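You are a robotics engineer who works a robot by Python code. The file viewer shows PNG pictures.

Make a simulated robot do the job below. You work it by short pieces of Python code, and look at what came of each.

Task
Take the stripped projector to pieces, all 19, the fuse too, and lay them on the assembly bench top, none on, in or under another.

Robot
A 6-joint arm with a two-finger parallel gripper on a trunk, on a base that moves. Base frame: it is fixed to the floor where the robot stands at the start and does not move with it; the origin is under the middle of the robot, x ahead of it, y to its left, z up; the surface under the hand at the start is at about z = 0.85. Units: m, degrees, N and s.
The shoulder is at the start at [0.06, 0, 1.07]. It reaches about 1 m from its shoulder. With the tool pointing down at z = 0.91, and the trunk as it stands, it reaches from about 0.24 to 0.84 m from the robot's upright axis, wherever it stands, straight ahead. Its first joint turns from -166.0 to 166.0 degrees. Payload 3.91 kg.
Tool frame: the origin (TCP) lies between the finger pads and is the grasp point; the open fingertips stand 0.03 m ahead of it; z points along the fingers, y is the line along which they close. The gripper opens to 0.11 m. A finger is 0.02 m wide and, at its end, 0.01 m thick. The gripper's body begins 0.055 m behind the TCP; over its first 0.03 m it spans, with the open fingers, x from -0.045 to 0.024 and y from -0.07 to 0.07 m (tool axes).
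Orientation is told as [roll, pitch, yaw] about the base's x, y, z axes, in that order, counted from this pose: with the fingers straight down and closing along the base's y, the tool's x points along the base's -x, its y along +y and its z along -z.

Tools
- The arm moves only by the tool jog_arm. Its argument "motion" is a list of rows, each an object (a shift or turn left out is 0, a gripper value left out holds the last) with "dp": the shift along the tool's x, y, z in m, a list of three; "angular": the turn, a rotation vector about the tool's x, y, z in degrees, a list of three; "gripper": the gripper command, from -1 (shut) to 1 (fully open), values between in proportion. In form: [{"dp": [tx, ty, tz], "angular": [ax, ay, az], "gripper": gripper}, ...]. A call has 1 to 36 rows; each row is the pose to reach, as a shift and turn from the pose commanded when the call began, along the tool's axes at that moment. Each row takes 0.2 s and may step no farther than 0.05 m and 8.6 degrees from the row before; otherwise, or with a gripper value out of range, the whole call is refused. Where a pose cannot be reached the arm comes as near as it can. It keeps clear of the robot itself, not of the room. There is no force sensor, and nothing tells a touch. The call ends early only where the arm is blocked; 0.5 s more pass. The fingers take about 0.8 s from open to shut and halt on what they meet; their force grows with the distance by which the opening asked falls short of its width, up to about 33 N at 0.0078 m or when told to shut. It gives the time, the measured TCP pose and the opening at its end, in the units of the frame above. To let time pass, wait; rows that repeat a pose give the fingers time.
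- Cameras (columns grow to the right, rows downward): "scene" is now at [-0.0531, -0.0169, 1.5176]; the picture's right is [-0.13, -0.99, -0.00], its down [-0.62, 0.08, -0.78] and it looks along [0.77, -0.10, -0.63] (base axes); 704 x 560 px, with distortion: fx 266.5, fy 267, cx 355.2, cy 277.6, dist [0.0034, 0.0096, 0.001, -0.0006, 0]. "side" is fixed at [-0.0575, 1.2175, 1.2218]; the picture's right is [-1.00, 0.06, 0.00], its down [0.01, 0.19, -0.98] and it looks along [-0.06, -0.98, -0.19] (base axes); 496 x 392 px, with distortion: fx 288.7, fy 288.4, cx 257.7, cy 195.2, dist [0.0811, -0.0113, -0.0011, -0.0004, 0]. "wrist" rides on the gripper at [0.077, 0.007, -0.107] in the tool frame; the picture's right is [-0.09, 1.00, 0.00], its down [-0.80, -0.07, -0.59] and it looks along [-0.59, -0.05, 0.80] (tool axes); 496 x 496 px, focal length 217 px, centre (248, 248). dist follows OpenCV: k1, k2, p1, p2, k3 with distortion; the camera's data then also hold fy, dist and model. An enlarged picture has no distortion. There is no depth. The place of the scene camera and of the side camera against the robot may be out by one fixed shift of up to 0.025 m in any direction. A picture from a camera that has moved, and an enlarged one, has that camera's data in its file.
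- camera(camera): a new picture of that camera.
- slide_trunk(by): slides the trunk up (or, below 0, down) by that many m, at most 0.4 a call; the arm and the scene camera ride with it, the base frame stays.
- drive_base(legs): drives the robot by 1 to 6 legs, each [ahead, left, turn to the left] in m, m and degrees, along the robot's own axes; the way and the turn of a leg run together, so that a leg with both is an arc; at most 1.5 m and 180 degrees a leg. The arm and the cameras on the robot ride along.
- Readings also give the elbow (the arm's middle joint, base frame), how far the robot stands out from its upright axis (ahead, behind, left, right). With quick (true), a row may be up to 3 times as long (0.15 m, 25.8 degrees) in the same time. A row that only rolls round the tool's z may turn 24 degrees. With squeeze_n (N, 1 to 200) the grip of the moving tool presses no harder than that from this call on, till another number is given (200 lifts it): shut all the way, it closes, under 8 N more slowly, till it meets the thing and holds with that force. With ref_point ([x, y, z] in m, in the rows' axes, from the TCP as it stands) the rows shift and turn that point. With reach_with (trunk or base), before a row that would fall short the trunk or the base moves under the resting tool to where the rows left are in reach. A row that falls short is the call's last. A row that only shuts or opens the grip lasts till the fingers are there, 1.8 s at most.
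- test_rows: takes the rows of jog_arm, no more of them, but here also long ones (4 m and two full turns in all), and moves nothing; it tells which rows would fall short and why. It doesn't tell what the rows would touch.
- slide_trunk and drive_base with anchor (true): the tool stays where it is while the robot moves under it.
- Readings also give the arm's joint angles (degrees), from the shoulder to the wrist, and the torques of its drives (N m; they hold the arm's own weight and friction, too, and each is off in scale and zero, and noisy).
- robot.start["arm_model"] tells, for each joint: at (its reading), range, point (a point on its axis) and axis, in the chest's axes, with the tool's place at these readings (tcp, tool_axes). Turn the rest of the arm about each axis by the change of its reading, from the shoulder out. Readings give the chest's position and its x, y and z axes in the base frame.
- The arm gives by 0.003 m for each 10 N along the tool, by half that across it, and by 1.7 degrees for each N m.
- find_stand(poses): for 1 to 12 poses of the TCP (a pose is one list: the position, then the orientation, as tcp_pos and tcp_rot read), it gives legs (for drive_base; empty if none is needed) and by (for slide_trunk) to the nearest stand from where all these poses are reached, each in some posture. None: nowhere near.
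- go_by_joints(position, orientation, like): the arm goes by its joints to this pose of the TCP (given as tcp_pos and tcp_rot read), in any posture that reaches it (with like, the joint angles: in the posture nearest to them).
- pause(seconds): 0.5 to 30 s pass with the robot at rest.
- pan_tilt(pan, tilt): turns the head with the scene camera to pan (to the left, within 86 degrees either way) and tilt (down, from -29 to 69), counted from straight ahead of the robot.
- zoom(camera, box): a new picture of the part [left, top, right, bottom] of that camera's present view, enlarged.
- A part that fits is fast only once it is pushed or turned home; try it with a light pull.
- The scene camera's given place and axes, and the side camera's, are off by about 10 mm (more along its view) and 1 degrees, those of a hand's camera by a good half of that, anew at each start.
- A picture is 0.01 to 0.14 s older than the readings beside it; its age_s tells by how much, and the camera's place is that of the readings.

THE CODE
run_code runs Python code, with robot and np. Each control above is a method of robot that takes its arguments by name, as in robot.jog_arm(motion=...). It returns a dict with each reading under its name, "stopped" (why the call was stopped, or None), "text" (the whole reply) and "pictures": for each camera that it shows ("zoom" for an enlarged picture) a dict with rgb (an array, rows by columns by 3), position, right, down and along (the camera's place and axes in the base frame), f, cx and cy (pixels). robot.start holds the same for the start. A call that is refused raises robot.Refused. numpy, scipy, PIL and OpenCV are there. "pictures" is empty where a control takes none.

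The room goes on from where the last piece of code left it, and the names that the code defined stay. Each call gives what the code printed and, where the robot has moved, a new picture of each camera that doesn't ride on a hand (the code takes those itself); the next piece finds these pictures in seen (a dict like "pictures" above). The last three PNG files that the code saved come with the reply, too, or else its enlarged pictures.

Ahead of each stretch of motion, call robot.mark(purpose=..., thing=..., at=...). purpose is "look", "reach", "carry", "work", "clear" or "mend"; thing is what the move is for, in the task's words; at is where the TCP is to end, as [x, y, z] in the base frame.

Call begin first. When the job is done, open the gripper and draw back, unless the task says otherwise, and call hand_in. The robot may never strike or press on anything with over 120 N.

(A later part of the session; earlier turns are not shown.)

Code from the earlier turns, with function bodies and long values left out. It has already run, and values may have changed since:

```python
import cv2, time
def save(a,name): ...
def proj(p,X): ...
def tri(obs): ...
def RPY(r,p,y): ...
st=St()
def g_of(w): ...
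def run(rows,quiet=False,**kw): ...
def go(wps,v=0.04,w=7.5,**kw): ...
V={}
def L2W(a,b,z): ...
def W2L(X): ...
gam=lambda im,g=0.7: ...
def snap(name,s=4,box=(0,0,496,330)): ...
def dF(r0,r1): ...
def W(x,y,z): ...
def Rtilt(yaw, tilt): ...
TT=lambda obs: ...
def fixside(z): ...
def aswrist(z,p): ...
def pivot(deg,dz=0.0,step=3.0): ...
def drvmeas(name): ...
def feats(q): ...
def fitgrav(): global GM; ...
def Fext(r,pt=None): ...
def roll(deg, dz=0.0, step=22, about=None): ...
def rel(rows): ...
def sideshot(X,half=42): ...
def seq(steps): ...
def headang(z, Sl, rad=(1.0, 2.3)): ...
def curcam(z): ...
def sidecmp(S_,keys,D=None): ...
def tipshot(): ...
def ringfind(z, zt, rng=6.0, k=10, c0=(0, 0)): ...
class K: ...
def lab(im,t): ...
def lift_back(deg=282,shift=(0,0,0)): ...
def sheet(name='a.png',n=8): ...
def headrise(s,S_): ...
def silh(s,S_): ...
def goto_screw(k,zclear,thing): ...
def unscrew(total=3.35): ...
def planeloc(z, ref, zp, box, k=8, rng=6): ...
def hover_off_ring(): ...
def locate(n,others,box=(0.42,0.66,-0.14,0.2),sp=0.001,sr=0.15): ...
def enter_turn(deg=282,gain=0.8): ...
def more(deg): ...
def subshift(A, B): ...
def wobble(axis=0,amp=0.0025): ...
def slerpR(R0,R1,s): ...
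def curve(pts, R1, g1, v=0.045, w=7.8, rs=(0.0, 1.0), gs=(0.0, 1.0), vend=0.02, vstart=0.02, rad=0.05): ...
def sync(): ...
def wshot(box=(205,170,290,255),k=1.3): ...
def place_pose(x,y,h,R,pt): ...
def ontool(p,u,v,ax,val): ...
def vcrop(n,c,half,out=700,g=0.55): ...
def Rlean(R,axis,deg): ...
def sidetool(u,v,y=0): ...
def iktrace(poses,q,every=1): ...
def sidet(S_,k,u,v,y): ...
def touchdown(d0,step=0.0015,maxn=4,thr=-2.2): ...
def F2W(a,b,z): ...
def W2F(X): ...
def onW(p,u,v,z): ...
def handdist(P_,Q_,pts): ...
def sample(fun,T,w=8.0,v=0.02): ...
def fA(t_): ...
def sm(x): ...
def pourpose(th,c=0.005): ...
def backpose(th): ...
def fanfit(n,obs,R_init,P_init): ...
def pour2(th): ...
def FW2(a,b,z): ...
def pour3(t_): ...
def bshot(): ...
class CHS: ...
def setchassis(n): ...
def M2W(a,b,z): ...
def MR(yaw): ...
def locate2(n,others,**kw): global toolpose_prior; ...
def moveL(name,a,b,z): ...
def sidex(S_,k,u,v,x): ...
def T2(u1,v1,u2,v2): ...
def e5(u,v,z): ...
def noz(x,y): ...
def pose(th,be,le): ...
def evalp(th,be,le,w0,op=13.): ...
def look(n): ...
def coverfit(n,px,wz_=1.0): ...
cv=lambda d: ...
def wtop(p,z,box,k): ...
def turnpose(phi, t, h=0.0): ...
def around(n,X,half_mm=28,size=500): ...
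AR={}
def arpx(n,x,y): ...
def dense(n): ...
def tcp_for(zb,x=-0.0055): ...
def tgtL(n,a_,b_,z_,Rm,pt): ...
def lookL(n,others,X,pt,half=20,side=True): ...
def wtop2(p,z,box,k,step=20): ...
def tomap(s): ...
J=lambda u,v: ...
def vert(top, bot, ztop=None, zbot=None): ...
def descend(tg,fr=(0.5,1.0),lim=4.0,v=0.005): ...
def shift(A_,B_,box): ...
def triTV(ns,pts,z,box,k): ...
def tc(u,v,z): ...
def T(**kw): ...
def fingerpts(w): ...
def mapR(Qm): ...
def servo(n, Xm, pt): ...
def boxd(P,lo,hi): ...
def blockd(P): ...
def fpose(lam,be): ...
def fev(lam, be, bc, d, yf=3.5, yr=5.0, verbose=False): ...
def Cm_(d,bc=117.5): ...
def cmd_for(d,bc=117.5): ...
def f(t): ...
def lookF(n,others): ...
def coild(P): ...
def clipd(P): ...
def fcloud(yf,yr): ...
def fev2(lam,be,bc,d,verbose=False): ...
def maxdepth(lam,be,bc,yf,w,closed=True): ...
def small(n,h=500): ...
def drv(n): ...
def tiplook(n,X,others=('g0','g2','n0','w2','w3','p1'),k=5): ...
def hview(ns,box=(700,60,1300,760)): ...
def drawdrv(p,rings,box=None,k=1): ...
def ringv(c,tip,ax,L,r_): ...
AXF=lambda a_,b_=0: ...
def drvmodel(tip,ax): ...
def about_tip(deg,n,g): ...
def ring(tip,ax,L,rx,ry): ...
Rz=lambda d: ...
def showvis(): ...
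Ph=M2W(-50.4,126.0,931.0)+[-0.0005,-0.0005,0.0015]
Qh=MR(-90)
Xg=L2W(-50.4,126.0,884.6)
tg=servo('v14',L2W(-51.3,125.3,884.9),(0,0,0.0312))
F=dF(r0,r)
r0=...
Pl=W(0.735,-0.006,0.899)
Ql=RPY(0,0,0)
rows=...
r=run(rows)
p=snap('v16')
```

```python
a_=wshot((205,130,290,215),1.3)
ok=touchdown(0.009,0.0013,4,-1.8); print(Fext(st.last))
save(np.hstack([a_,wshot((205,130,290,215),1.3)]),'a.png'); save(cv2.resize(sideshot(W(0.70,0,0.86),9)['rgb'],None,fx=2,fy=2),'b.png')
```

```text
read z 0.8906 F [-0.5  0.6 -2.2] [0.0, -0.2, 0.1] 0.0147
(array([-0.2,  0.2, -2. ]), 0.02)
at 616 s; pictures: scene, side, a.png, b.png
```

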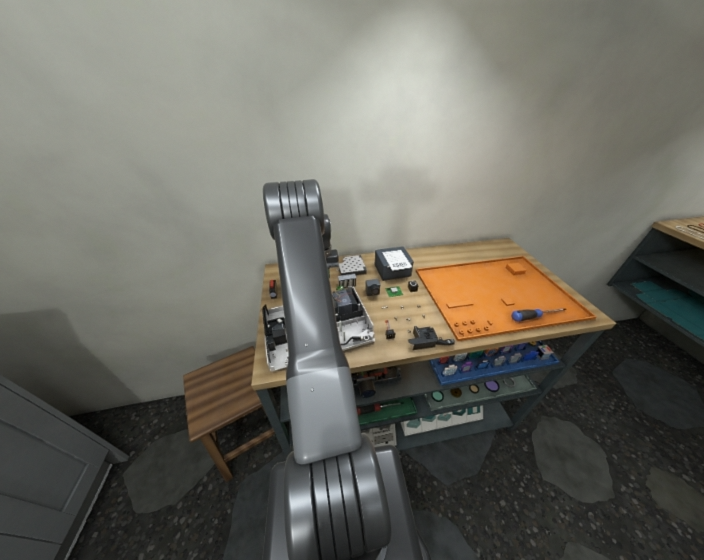

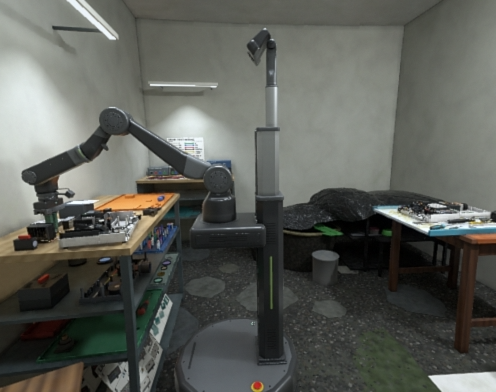

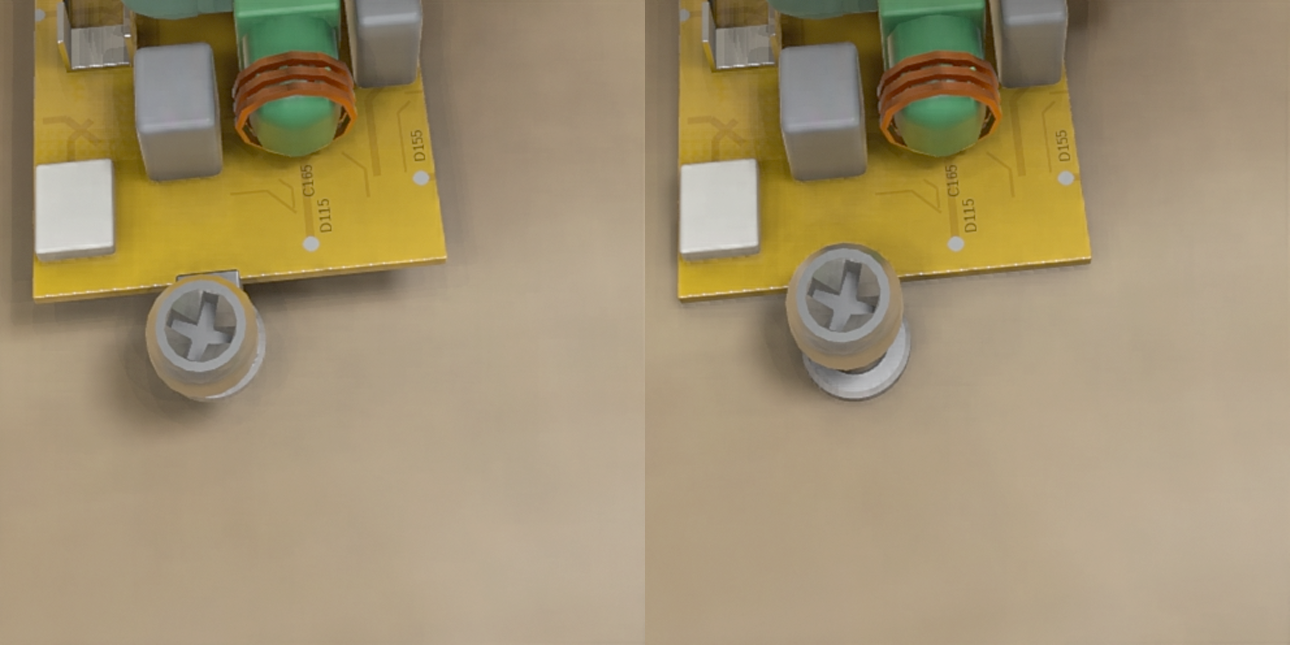

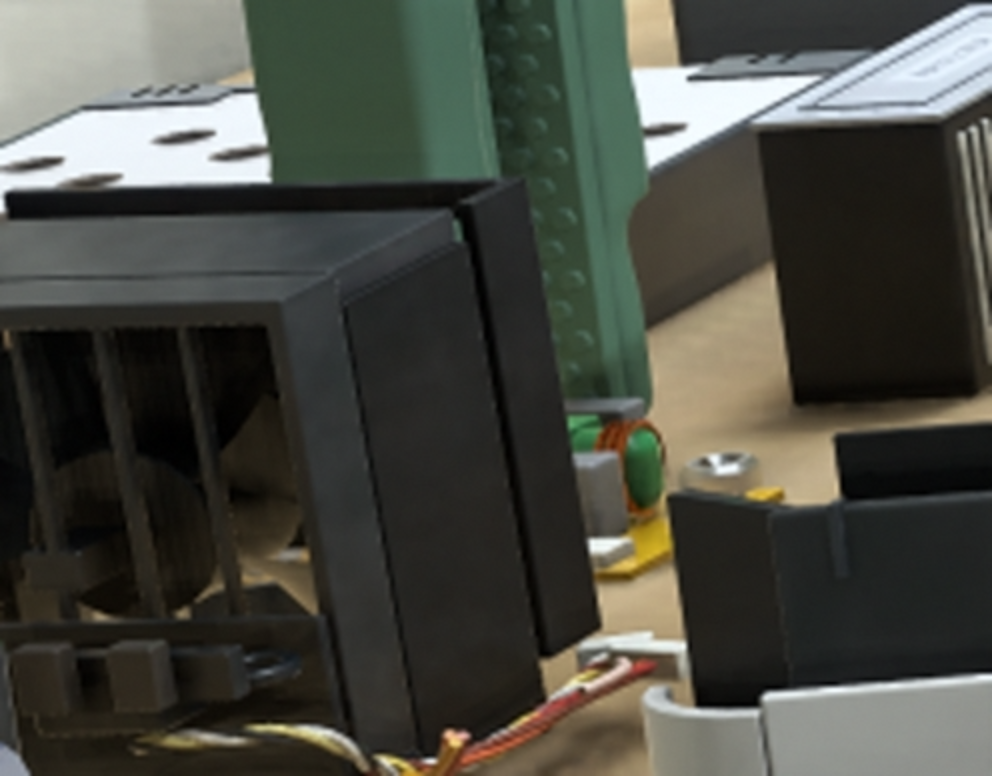

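```python
robot.mark(purpose='clear',thing='mains board',at=[float(x) for x in st.p+[0,0,0.016]])
r=run([(st.p+[0,0,-0.0005],st.R.copy(),-1.0),(st.p+[0,0,-0.0005],st.R.copy(),g_of(0.022))]); pA=snap('v17')
Ph=st.p+[-0.0405,0.012,0.0135]
rows=curve([st.p+[0,0,0.018],Ph+[0,0,0.004],Ph],st.R.copy(),g_of(0.015),v=0.02,gs=(0.35,0.8),vend=0.006,vstart=0.008,rad=0.008)
robot.mark(purpose='reach',thing='left screw of the mains board',at=[float(x) for x in Ph+[0,0,-0.018]])
r=run(rows); pB=snap('v18')
X=W(0.7015,0.010,0.858); ims=[around(n,X,20,800) for n in('v17','v18')]; save(np.hstack(ims),'a.png')
s=sideshot(X,9); V['sd5']=s; save(cv2.resize(s['rgb'],None,fx=2,fy=2),'b.png')
```

```text
t 617.0 L [233.3 -40.2 888.2] pos [0.7367, -0.0024, 0.8882] rot [0.1, 0.0, 0.1] w 0.0237 stop None 
  err mm [ 1.7  3.6 -1.3] J [-5.2, 65.1, 0.0, 50.5, 0.1, 64.3, 5.0] T [0.31, -28.65, 0.7, -7.09, -0.97, -0.06, 0.17]
t 618.9 L [194.2 -23.2 900.3] pos [0.6954, 0.0081, 0.9003] rot [0.1, 0.2, 0.1] w 0.0147 stop None 
  err mm [ 0.9  2.1 -2.7] J [-6.6, 59.4, 0.0, 60.8, 0.1, 59.9, 6.4] T [1.23, -27.24, 0.41, -6.94, -0.82, 0.02, 0.02]
at 619 s; pictures: scene, side, a.png, b.png
```

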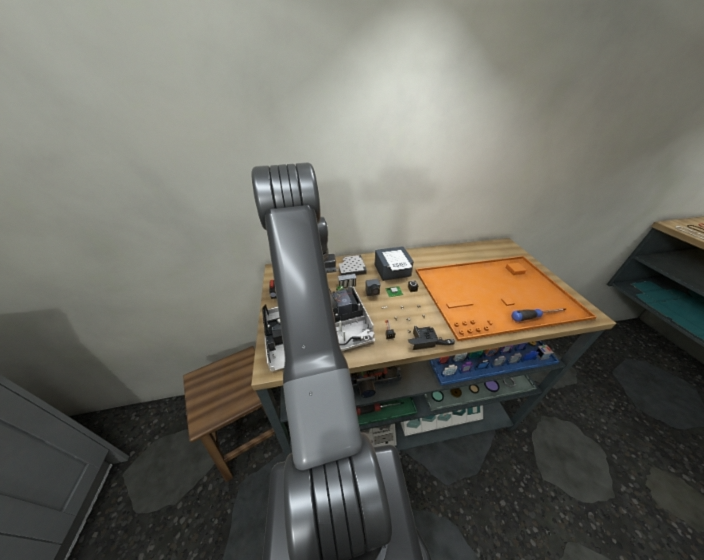

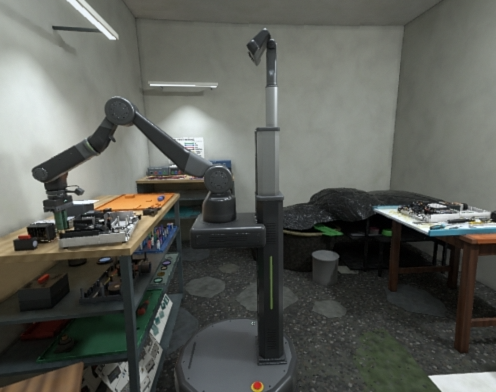

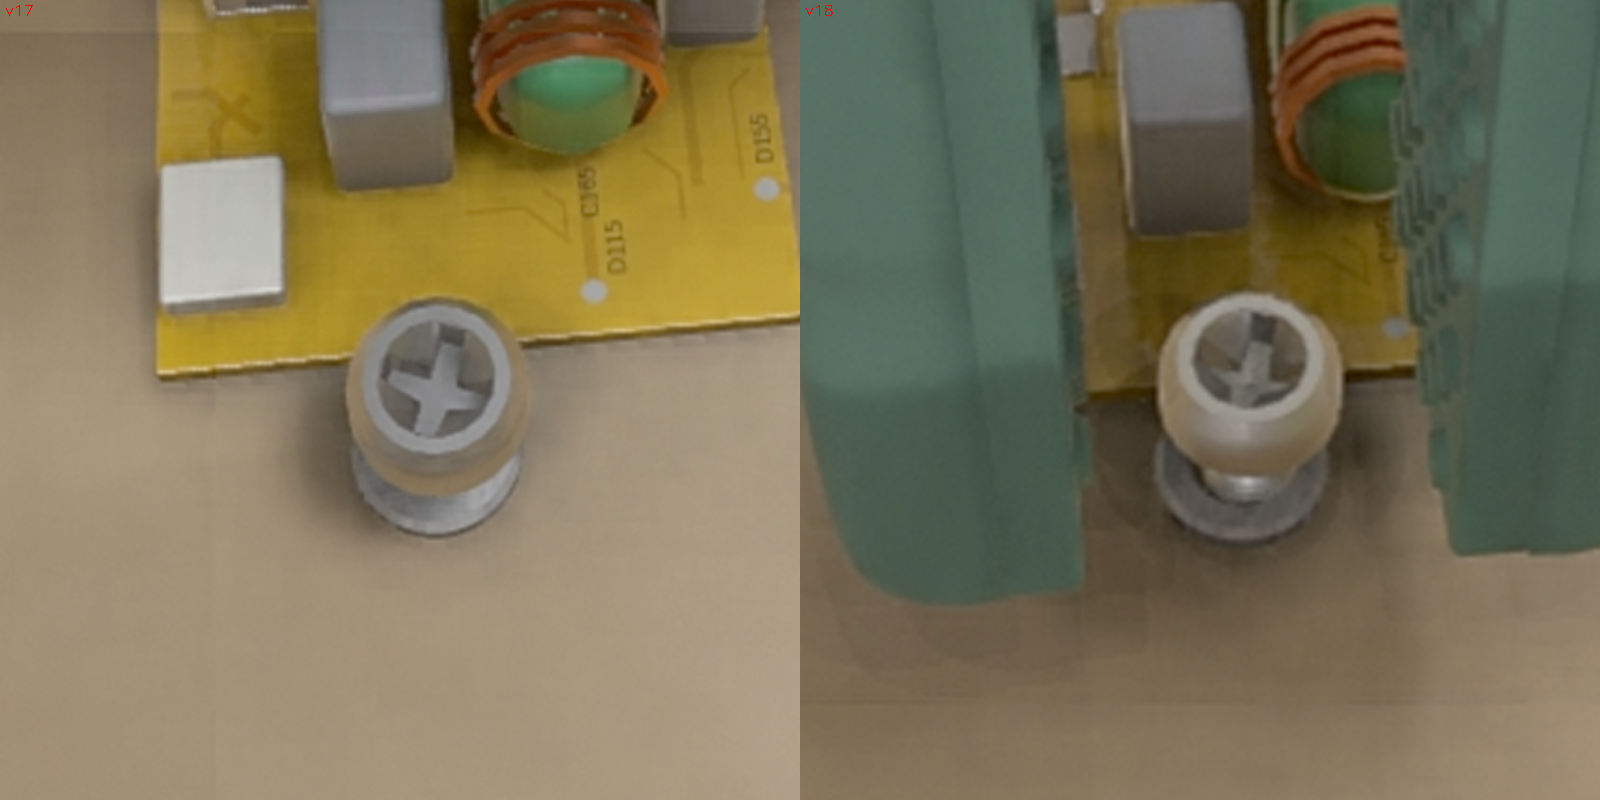

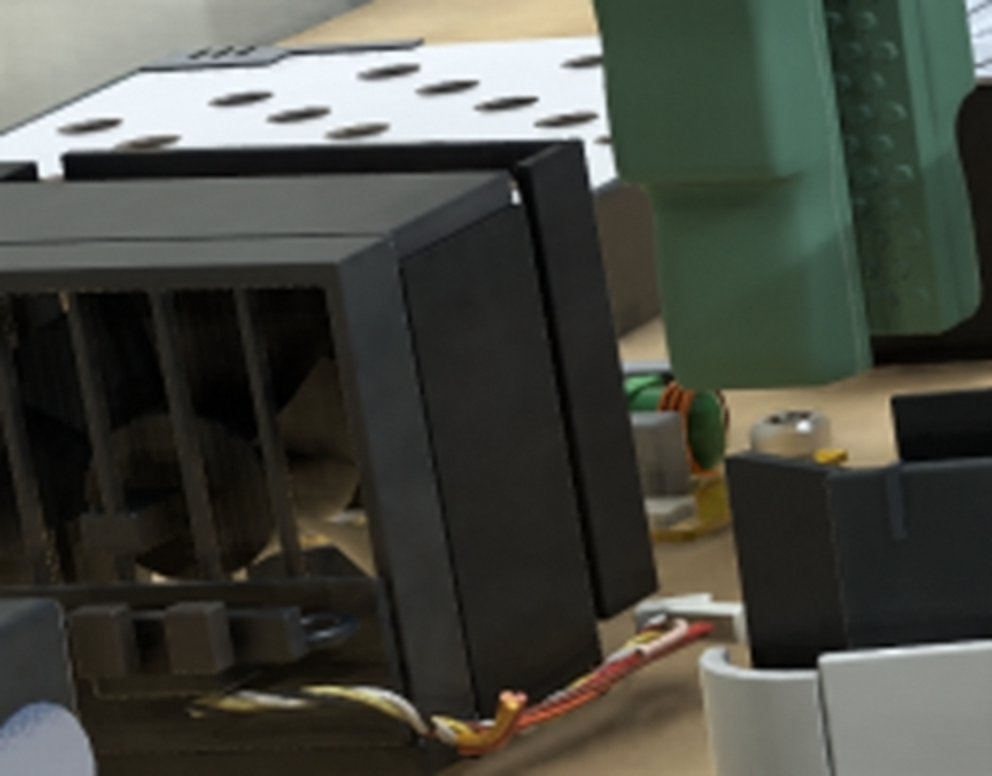

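```python
def TW(**kw):
    X,e=tri([arpx(n,*q) for n,q in kw.items()]); return X,np.round(np.array(e)*1000,1)
Xh,e=TW(v17=(437,380),v18=(1250,358)); print('head',Xh,e)
Xd,e=TW(v17=(594,292),v18=(1394,327)); print('pcb dot',Xd,e)
Xc,e=TW(v17=(326,103),v18=(1127,122)); print('cube corner',Xc,e)
P_,Q_=V['v18']['tool']; print(P_,Q_.T@(Xh-P_)*1000,Q_.T@(Xd-P_)*1000)
def onplane(n,q,z):
    p,u,v=arpx(n,*q); d=np.array(p['along'])+np.array(p['right'])*(u-p['cx'])/p['f']+np.array(p['down'])*(v-p['cy'])/p['f']; o=np.array(p['position']); return o+d*(z-o[2])/d[2]
for z in(0.8585,0.8595,0.8605): print(z,Q_.T@(onplane('v18',(1250,358),z)-P_)*1000)
print('dot at 0.8501',onplane('v17',(594,292),0.8501),onplane('v18',(1394,327),0.8501))
```

```text
head [0.7004 0.0078 0.8636] [0.2 0.2]
pcb dot [ 0.7077 -0.0005  0.8534] [0.2 0.2]
cube corner [0.7155 0.0127 0.8628] [0.2 0.2]
[0.6948 0.0081 0.9003] [-5.6622 -0.4051 36.7414] [-12.956   -8.6827  46.8681]
0.8585 [-8.6606 -0.8635 41.8022]
0.8595 [-8.0556 -0.8076 40.8038]
0.8605 [-7.4507 -0.7518 39.8055]
dot at 0.8501 [ 0.7089 -0.0005  0.8501] [ 0.7097 -0.001   0.8501]
at 619 s; pictures: none, as the robot has not moved
```

```python
tg=st.p+[0.0042,-0.0004,-0.0148]; r0=st.last
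r=go([(W(tg[0],tg[1],st.p[2]-0.005),None,None),(tg+[0,0,0.003],None,None),(tg,None,None)],v=0.008); print(Fext(r),dF(r0,r))
p=snap('v19'); P_,Q_=p['tool']; Xh2=W(0.7025,0.0073,0.860); im=around('v19',Xh2,16,800); u0,v0,k,size=AR['v19']
u,v=proj(p,[P_+Q_@np.array([-0.004,0,0.0258])])[0]; cv2.circle(im,(int(400+(u-u0)*k),int(400+(v-v0)*k)),3,(0,255,0),-1); save(im,'a.png')
save(cv2.resize(sideshot(X,9)['rgb'],None,fx=2,fy=2),'b.png')
```

```text
t 619.7 L [198.6 -25.5 886.2] pos [0.7001, 0.0066, 0.8862] rot [0.1, 0.2, 0.1] w 0.0147 stop None 
  err mm [ 1.4  1.  -2. ] J [-6.4, 61.1, 0.0, 59.9, 0.1, 59.1, 6.3] T [1.07, -27.02, 0.52, -7.01, -0.93, -0.11, -0.03]
(array([ 0.5, -0.6, -0.5]), -0.1) [ 0.7 -0.3 -0.5]
at 620 s; pictures: scene, side, a.png, b.png
```

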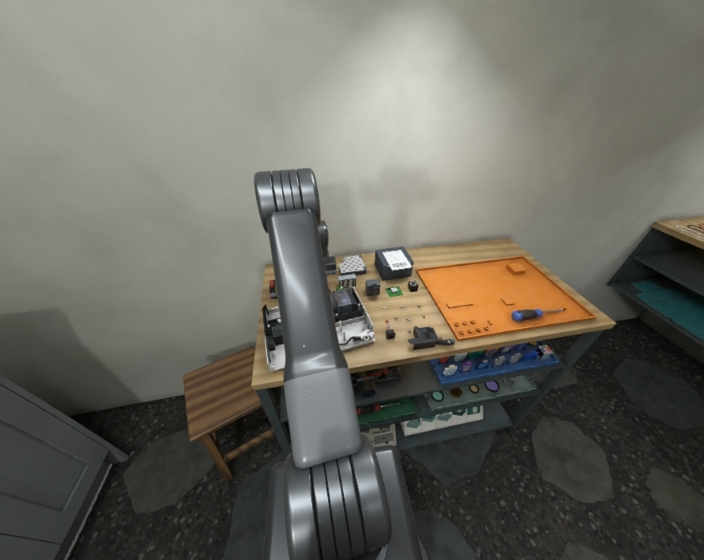

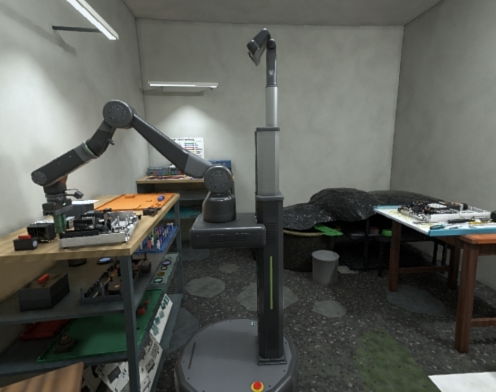

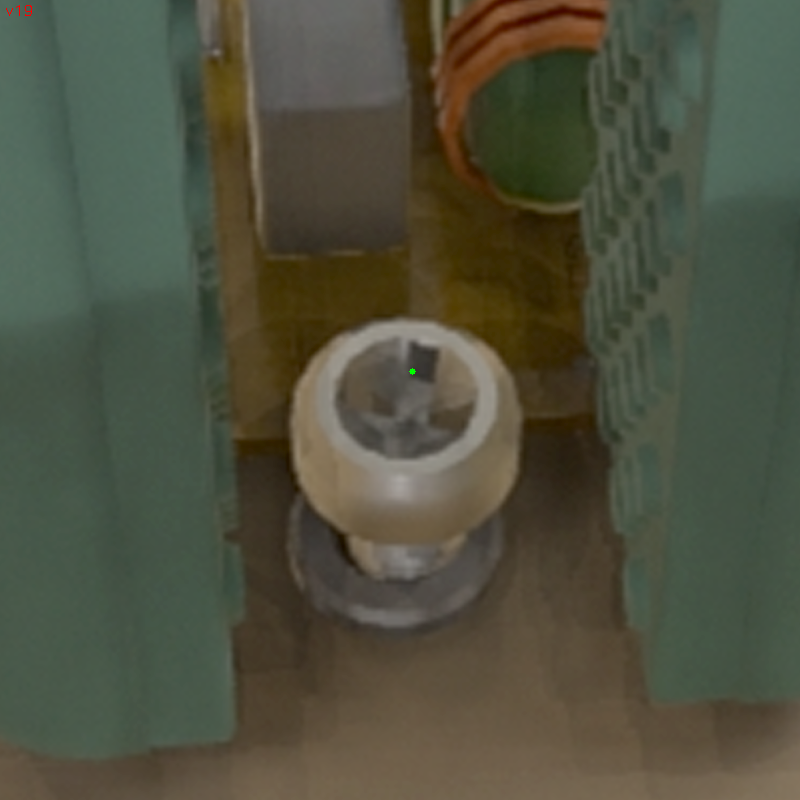

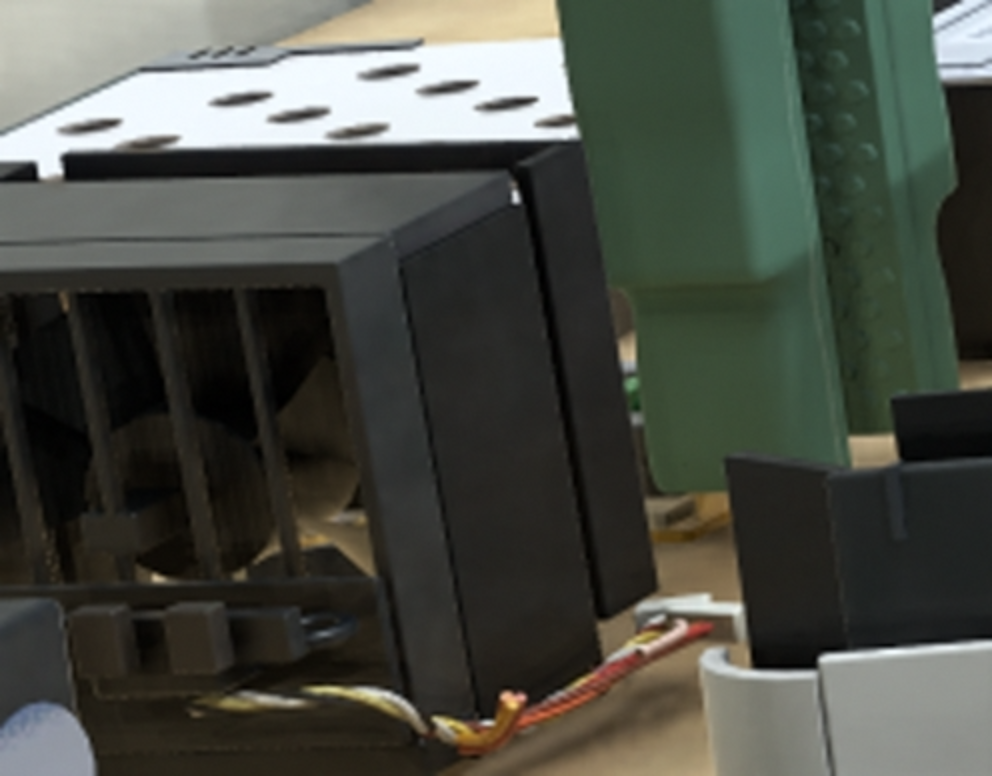

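```python
r0=st.last; r=run([(st.p.copy(),st.R.copy(),-1.0)],squeeze_n=7); print(Fext(r),dF(r0,r)); a_=wshot()
robot.mark(purpose='carry',thing='left screw of the mains board',at=[0.672,-0.012,0.885])
if 0.006<r['grip_width']<0.0095:
    r0=r; r=go([(st.p+[0,0,0.003],None,None),(st.p+[0,0,0.011],None,None)],v=0.004,squeeze_n=9); print(Fext(r),dF(r0,r))
save(np.hstack([a_,wshot()]),'a.png'); save(cv2.resize(sideshot(X,9)['rgb'],None,fx=2,fy=2),'b.png')
print([M2W(132,b,880).round(3) for b in(-100,-50,0,50)])
```

```text
t 621.8 L [198.8 -25.6 886.1] pos [0.7003, 0.0065, 0.8861] rot [0.0, 0.2, 0.1] w 0.0084 stop None 
  err mm [ 1.6  0.9 -2.1] J [-6.4, 61.1, 0.0, 59.9, 0.0, 59.0, 6.3] T [1.19, -27.6, 0.1, -6.2, -1.04, 0.05, 0.12]
(array([-0.4, -1.1,  0.1]), 0.05) [-1.1 -0.6  0.6]
t 622.9 L [198.9 -24.3 896.3] pos [0.7002, 0.0078, 0.8963] rot [0.0, 0.2, 0.1] w 0.0085 stop None 
  err mm [ 1.5  2.2 -2.9] J [-6.5, 60.2, 0.0, 59.9, 0.0, 60.0, 6.4] T [1.27, -27.99, 0.39, -6.09, -0.89, 0.03, 0.03]
(array([-0.4, -0.7,  0.1]), -0.04) [-0.1  0.5  0.2]
[array([ 0.648, -0.073,  0.88 ]), array([ 0.639, -0.024,  0.88 ]), array([0.629, 0.025, 0.88 ]), array([0.62 , 0.075, 0.88 ])]
at 623 s; pictures: scene, side, a.png, b.png
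```

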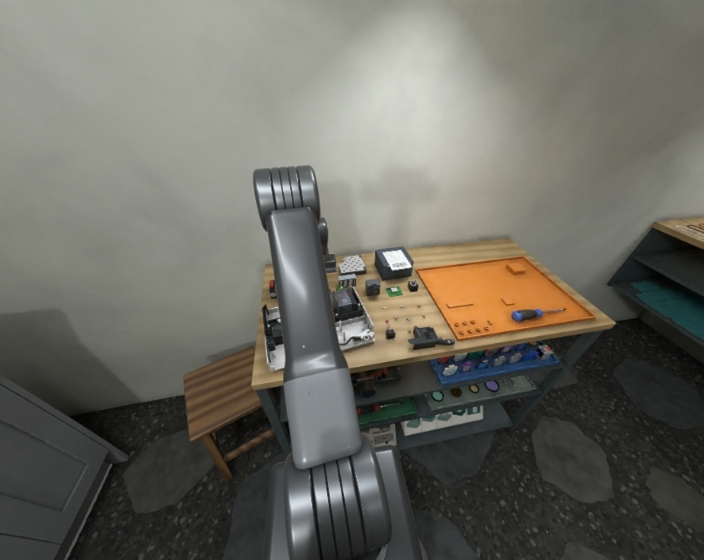

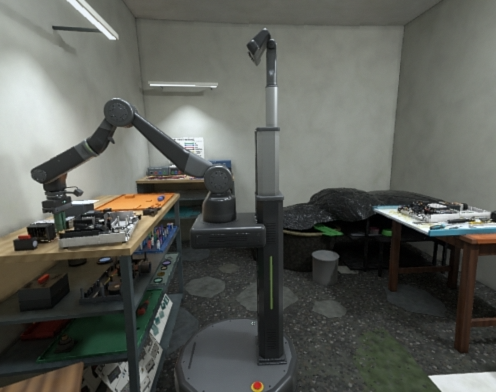

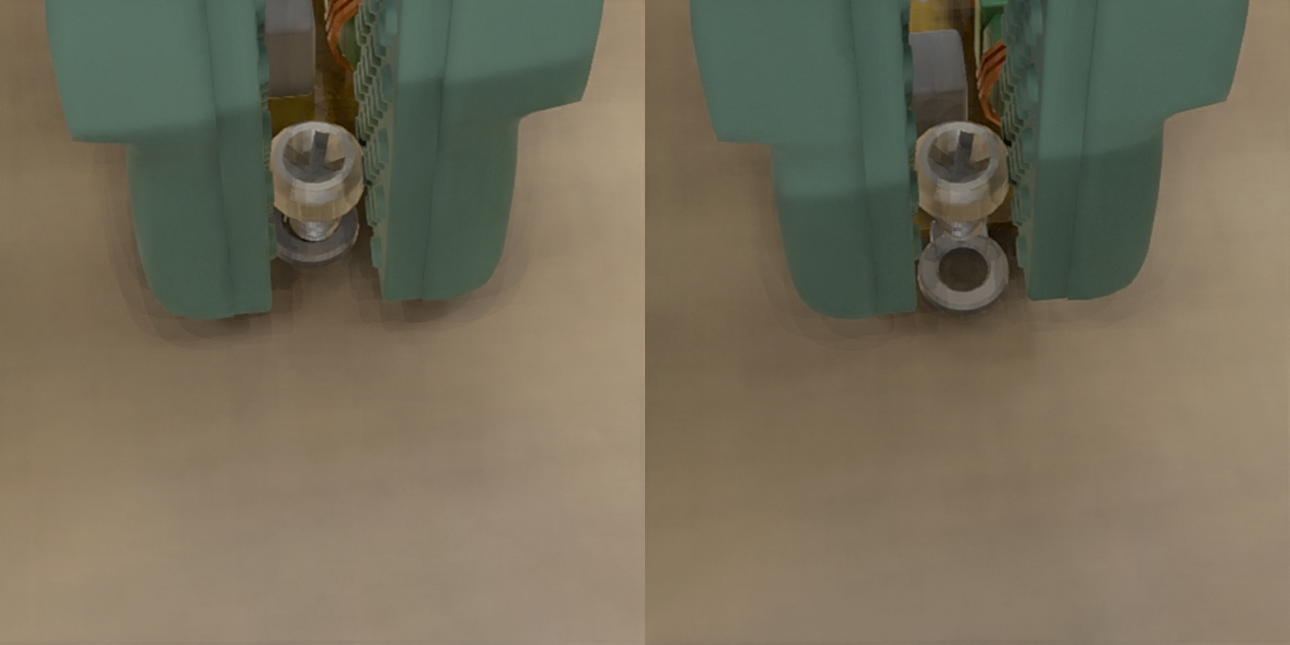

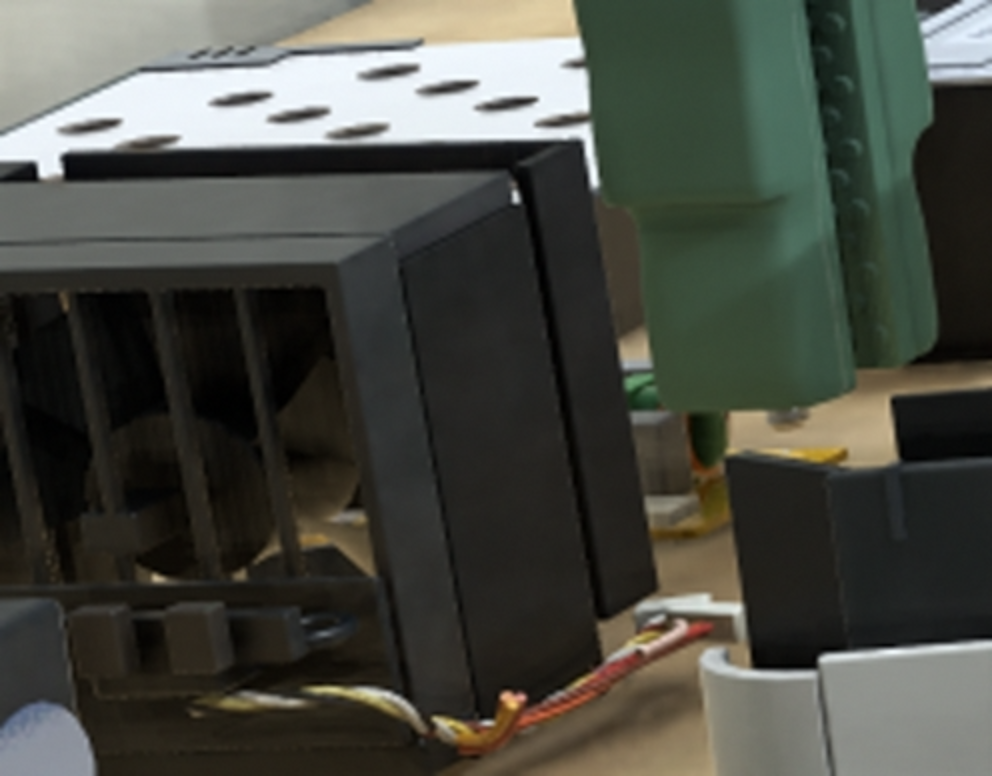

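```python
Pl=W(0.677,-0.026,0.8895); Ql=Rtilt(0,20)
rows=curve([st.p+[0,0,0.006],Pl+[0,0,0.014],Pl],Ql,-1,v=0.018,w=5,rs=(0.1,0.8),vend=0.004,vstart=0.008,rad=0.01)
r=run(rows); print(Fext(r)); save(wshot((190,150,305,265),1.6),'a.png')
```

```text
t 625.0 L [172.9 -50.3 885.1] pos [0.6787, -0.022, 0.8851] rot [0.1, 19.8, 0.1] w 0.0085 stop None 
  err mm [ 1.7  4.  -4.4] J [-3.5, 67.6, 0.0, 47.3, 1.2, 84.7, 3.2] T [0.57, -29.2, 0.82, -6.87, -0.99, 0.33, 0.03]
(array([ 0.1, -0.5, -0.1]), -0.04)
at 625 s; pictures: scene, side, a.png
```

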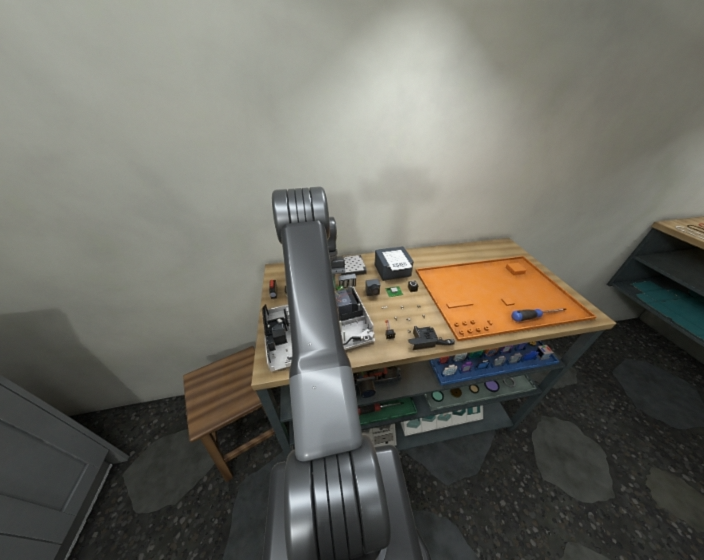

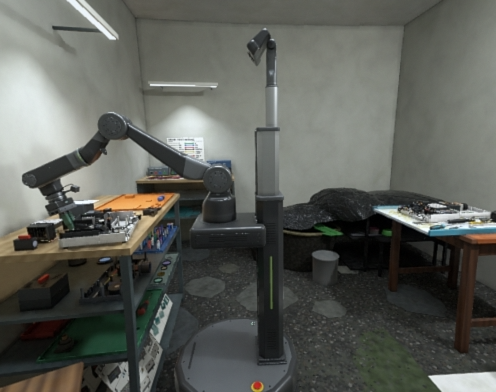

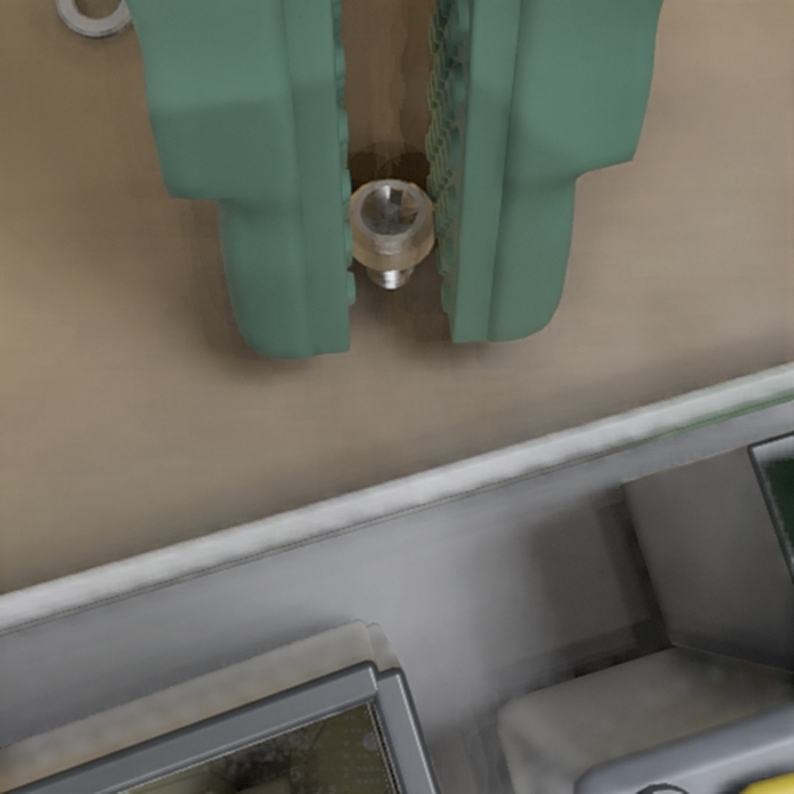

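```python
robot.mark(purpose='clear',thing='left screw of the mains board',at=[float(x) for x in st.p+[0.01,0,0.07]])
r=run([(st.p.copy(),st.R.copy(),g_of(0.0128))]); save(wshot((190,150,305,265),1.6),'a.png')
p=snap('v20'); save(gam(p['rgb']),'b.png')
```

```text
t 625.8 L [172.9 -50.1 885.3] pos [0.6787, -0.0218, 0.8853] rot [0.1, 19.9, 0.1] w 0.0124 stop None 
  err mm [ 1.7  4.2 -4.2] J [-3.6, 67.6, 0.0, 47.3, 1.2, 84.8, 3.2] T [0.86, -28.73, 0.48, -6.46, -0.94, 0.29, 0.09]
at 626 s; pictures: scene, side, a.png, b.png
```

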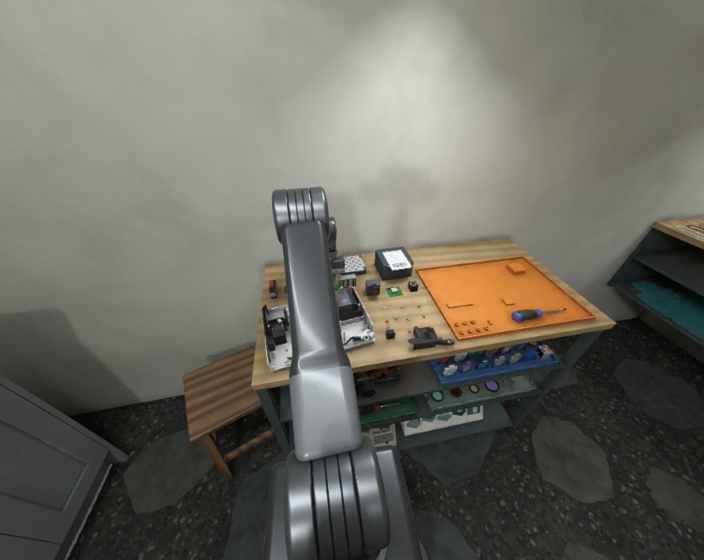

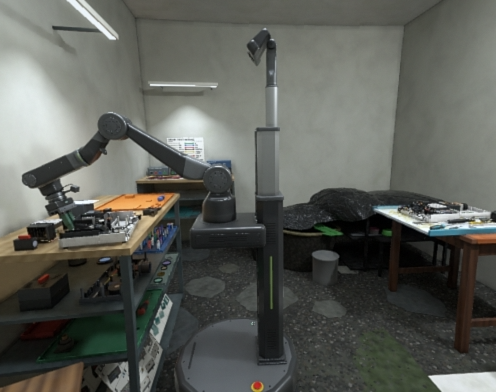

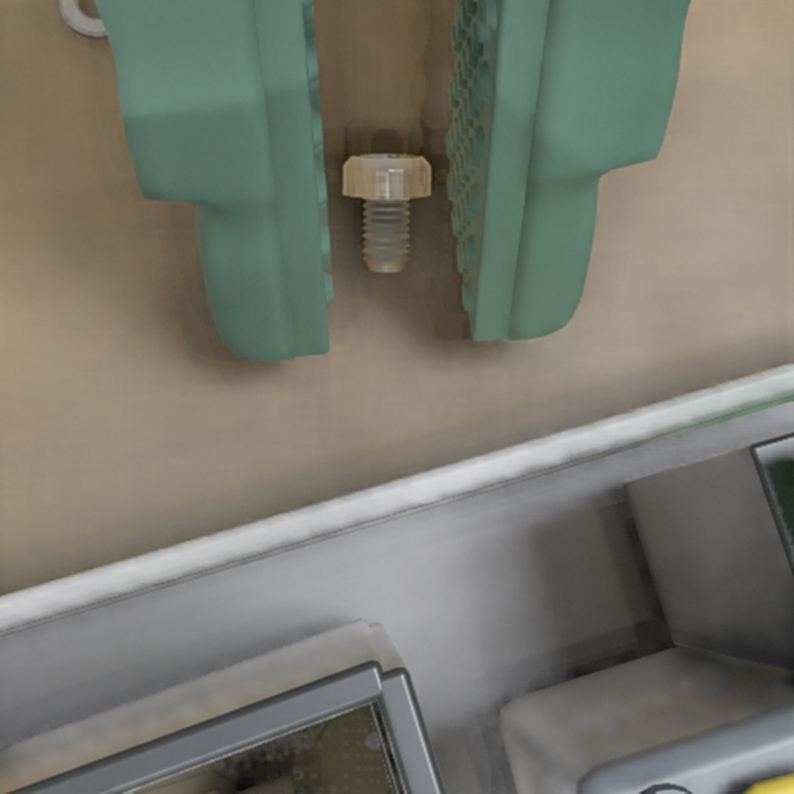

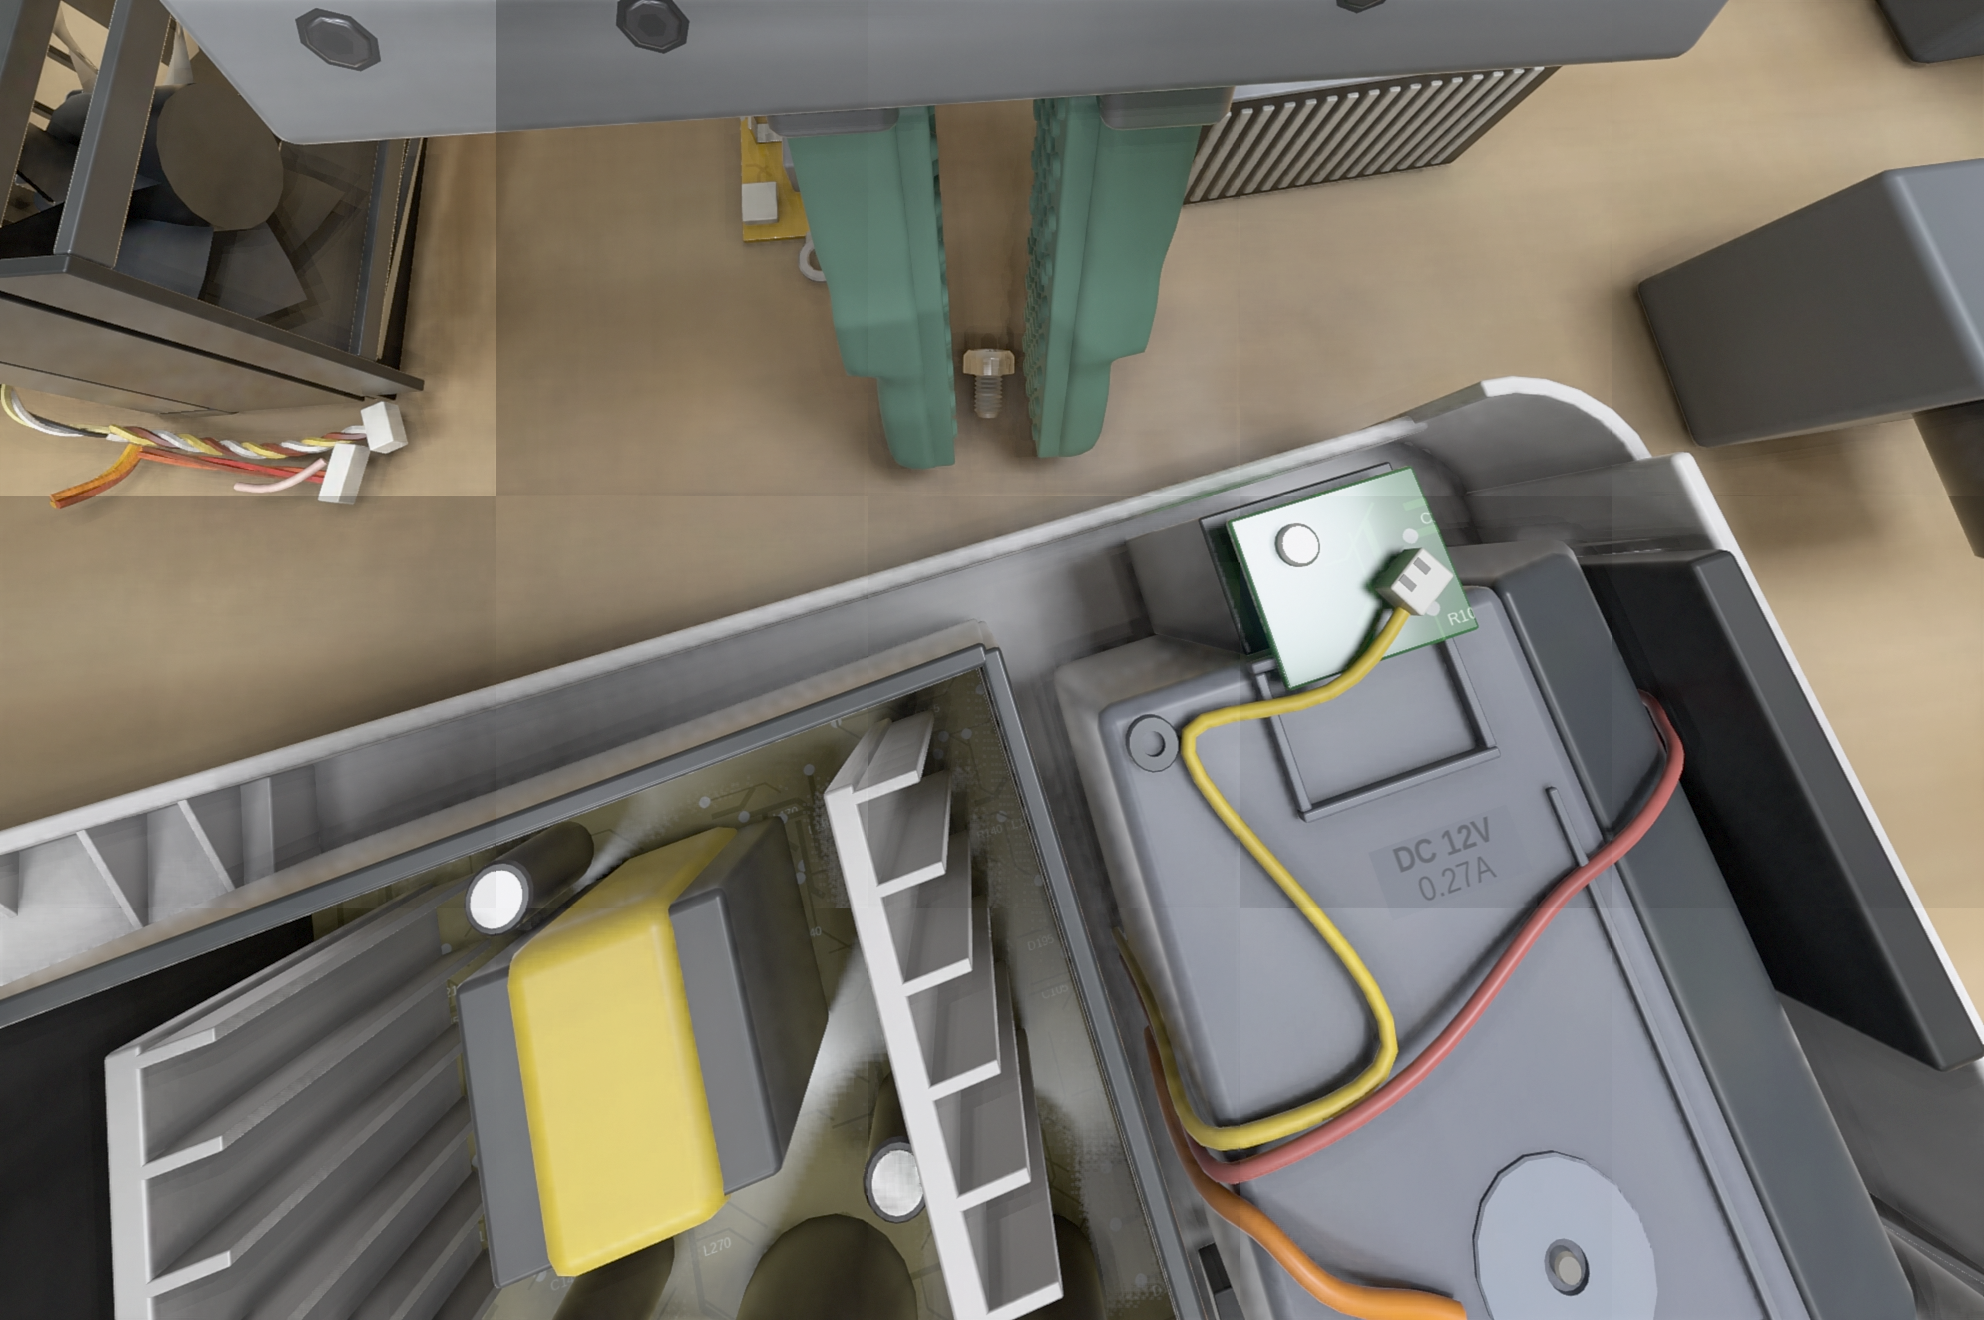

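```python
def bestviews(Xm,n=6,skip=()):
    out=[]
    for k,p in V.items():
        if 'tool' not in p or k in skip or p['rgb'].shape[1]<1400: continue
        u,v=proj(p,[Xm])[0]; H_,W_=p['rgb'].shape[:2]; d=(Xm-np.array(p['position']))@np.array(p['along'])
        if d>0.05 and 120<u<W_-120 and 170*W_/1984<v<H_-100: out.append((round(p['f']/d/1000,1),k,W2L(p['position']).round(0)))
    return sorted(out,key=lambda t:-t[0])[:n]
for nm,Xl in(('house',(30,145,900)),('knob',(55,60,900)),('cable',(-60,-60,885)),('frontblock',(18,-15,895))):
    print(nm); 
    for t in bestviews(L2W(*Xl),26): print('  ',t)
```

```text
house
   (np.float64(7.1), 'v15', array([ -45.,  202., 1015.]))
   (np.float64(7.0), 'v6', array([ -43.,  204., 1015.]))
   (np.float64(7.0), 'v8', array([ -45.,  203., 1016.]))
   (np.float64(6.9), 'v7', array([ -45.,  204., 1017.]))
   (np.float64(6.5), 'p6', array([   5.,  140., 1048.]))
   (np.float64(6.5), 'p11', array([   7.,  140., 1050.]))
   (np.float64(6.5), 'p16', array([   5.,  140., 1048.]))
   (np.float64(6.5), 'p17', array([   5.,  140., 1048.]))
   (np.float64(6.4), 'p9', array([   7.,  140., 1051.]))
   (np.float64(6.4), 'p10', array([   9.,  140., 1051.]))
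   (np.float64(6.4), 'p15', array([   4.,  139., 1051.]))
   (np.float64(6.4), 'j1', array([  12.,   39., 1059.]))
   (np.float64(6.4), 'v5', array([ -44.,  202., 1030.]))
   (np.float64(6.3), 'p14', array([   4.,  138., 1053.]))
   (np.float64(6.3), 'v14', array([ -43.,  204., 1033.]))
   (np.float64(6.2), 'p8', array([   8.,  139., 1058.]))
   (np.float64(6.2), 'p12', array([   7.,  140., 1057.]))
   (np.float64(6.2), 'n1', array([  12.,   46., 1011.]))
   (np.float64(6.1), 'p7', array([   4.,  139., 1058.]))
   (np.float64(6.1), 'p13', array([   2.,  137., 1058.]))
   (np.float64(5.9), 'p20', array([   4.,  140., 1065.]))
   (np.float64(5.9), 'n0', array([  16.,   50., 1021.]))
   (np.float64(5.8), 'p5', array([   4.,  142., 1066.]))
   (np.float64(5.8), 'n8', array([  1.,   4., 966.]))
   (np.float64(5.8), 'n13', array([ -1.,   5., 965.]))
   (np.float64(5.7), 'n6', array([ -4.,   2., 968.]))
knob
   (np.float64(11.4), 'n6', array([ -4.,   2., 968.]))
   (np.float64(11.4), 'n7', array([ -4.,   2., 967.]))
   (np.float64(11.0), 'n5', array([ -3.,   0., 972.]))
   (np.float64(10.7), 'n2', array([  11.,   44., 1006.]))
   (np.float64(10.5), 'n3', array([  10.,   45., 1009.]))
   (np.float64(10.5), 'n4', array([  10.,   45., 1008.]))
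   (np.float64(10.3), 'n1', array([  12.,   46., 1011.]))
   (np.float64(9.5), 'n0', array([  16.,   50., 1021.]))
   (np.float64(7.1), 'p23', array([   2.,   12., 1012.]))
   (np.float64(6.6), 'p4', array([  88.,   26., 1043.]))
   (np.float64(6.6), 'p22', array([  -5.,   10., 1020.]))
   (np.float64(6.5), 'p19', array([  12.,   23., 1032.]))
   (np.float64(6.1), 'p21', array([   0.,   10., 1036.]))
   (np.float64(5.8), 'p3', array([  87.,   25., 1063.]))
   (np.float64(5.7), 'p6', array([   5.,  140., 1048.]))
   (np.float64(5.7), 'p11', array([   7.,  140., 1050.]))
   (np.float64(5.7), 'p16', array([   5.,  140., 1048.]))
   (np.float64(5.7), 'p17', array([   5.,  140., 1048.]))
   (np.float64(5.7), 'p18', array([   3.,   25., 1054.]))
   (np.float64(5.7), 'j1', array([  12.,   39., 1059.]))
   (np.float64(5.6), 'p9', array([   7.,  140., 1051.]))
   (np.float64(5.6), 'p10', array([   9.,  140., 1051.]))
   (np.float64(5.6), 'p15', array([   4.,  139., 1051.]))
   (np.float64(5.5), 'p8', array([   8.,  139., 1058.]))
   (np.float64(5.5), 'p14', array([   4.,  138., 1053.]))
   (np.float64(5.4), 'p7', array([   4.,  139., 1058.]))
cable
   (np.float64(7.3), 'k1', array([ -55.,  -79., 1036.]))
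   (np.float64(6.5), 'v4', array([-103.,   79., 1011.]))
   (np.float64(6.4), 'k0', array([ -59.,  -77., 1055.]))
   (np.float64(6.4), 'v13', array([-155., -168.,  998.]))
   (np.float64(6.2), 'g2', array([ -50.,    4., 1052.]))
   (np.float64(6.0), 'g1', array([ -50.,    4., 1057.]))
   (np.float64(5.8), 'v3', array([-105.,   79., 1028.]))
   (np.float64(5.6), 'b2', array([ -43., -166., 1101.]))
   (np.float64(5.5), 'd1', array([-105.,  -14., 1046.]))
   (np.float64(5.4), 'g0', array([ -47.,    6., 1070.]))
   (np.float64(5.4), 'k2', array([ -56.,  -80., 1089.]))
   (np.float64(5.3), 'i0', array([  77., -102., 1063.]))
   (np.float64(4.9), 'c1', array([-102.,  -65., 1074.]))
   (np.float64(4.6), 'b1', array([-107.,  -14., 1079.]))
   (np.float64(4.6), 'i1', array([  77.,  -98., 1094.]))
   (np.float64(4.4), 'm0', array([  76., -182., 1050.]))
   (np.float64(4.1), 'w1', array([ -69., -113., 1149.]))
   (np.float64(4.1), 'u3', array([-150.,   89., 1121.]))
   (np.float64(4.0), 'w2', array([ -49.,    6., 1150.]))
   (np.float64(4.0), 'u1', array([-145.,   90., 1134.]))
   (np.float64(4.0), 'u2', array([-149.,   90., 1125.]))
   (np.float64(3.9), 'w3', array([ -30.,  124., 1150.]))
   (np.float64(3.3), 'u9', array([  45.,    4., 1154.]))
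   (np.float64(3.2), 'u4', array([-110.,   86., 1161.]))
   (np.float64(3.1), 'u13', array([-105.,   94., 1171.]))
   (np.float64(2.9), 'f6', array([ -43., -417.,  874.]))
frontblock
   (np.float64(8.7), 'p21', array([   0.,   10., 1036.]))
   (np.float64(6.4), 'j1', array([  12.,   39., 1059.]))
   (np.float64(5.9), 'p24', array([  -0.,   11., 1095.]))
   (np.float64(5.6), 'p5', array([   4.,  142., 1066.]))
   (np.float64(5.6), 'p20', array([   4.,  140., 1065.]))
   (np.float64(5.6), 'k1', array([ -55.,  -79., 1036.]))
   (np.float64(5.5), 'j0', array([  29.,   11., 1099.]))
   (np.float64(5.3), 'l1', array([   9.,   96., 1084.]))
   (np.float64(5.3), 'p2', array([ -72.,   85., 1026.]))
   (np.float64(5.1), 'g2', array([ -50.,    4., 1052.]))
   (np.float64(5.1), 'k0', array([ -59.,  -77., 1055.]))
   (np.float64(5.0), 'p1', array([ -71.,   87., 1040.]))
   (np.float64(5.0), 'g1', array([ -50.,    4., 1057.]))
   (np.float64(4.7), 'g0', array([ -47.,    6., 1070.]))
   (np.float64(4.7), 'i0', array([  77., -102., 1063.]))
   (np.float64(4.7), 'v3', array([-105.,   79., 1028.]))
   (np.float64(4.6), 'b2', array([ -43., -166., 1101.]))
   (np.float64(4.5), 'd1', array([-105.,  -14., 1046.]))
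   (np.float64(4.4), 'k2', array([ -56.,  -80., 1089.]))
   (np.float64(4.2), 'i1', array([  77.,  -98., 1094.]))
   (np.float64(4.1), 'c1', array([-102.,  -65., 1074.]))
   (np.float64(4.0), 'm0', array([  76., -182., 1050.]))
   (np.float64(4.0), 'u9', array([  45.,    4., 1154.]))
   (np.float64(3.9), 'b1', array([-107.,  -14., 1079.]))
   (np.float64(3.8), 't6', array([  23.,   89., 1203.]))
   (np.float64(3.6), 'w1', array([ -69., -113., 1149.]))
at 626 s; pictures: none, as the robot has not moved
```

```python
save(gam(V['n0']['rgb']),'a.png'); save(gam(V['v14']['rgb']),'b.png'); save(gam(V['k1']['rgb']),'c.png')
```

```text
at 626 s; pictures: a.png, b.png, c.png
```

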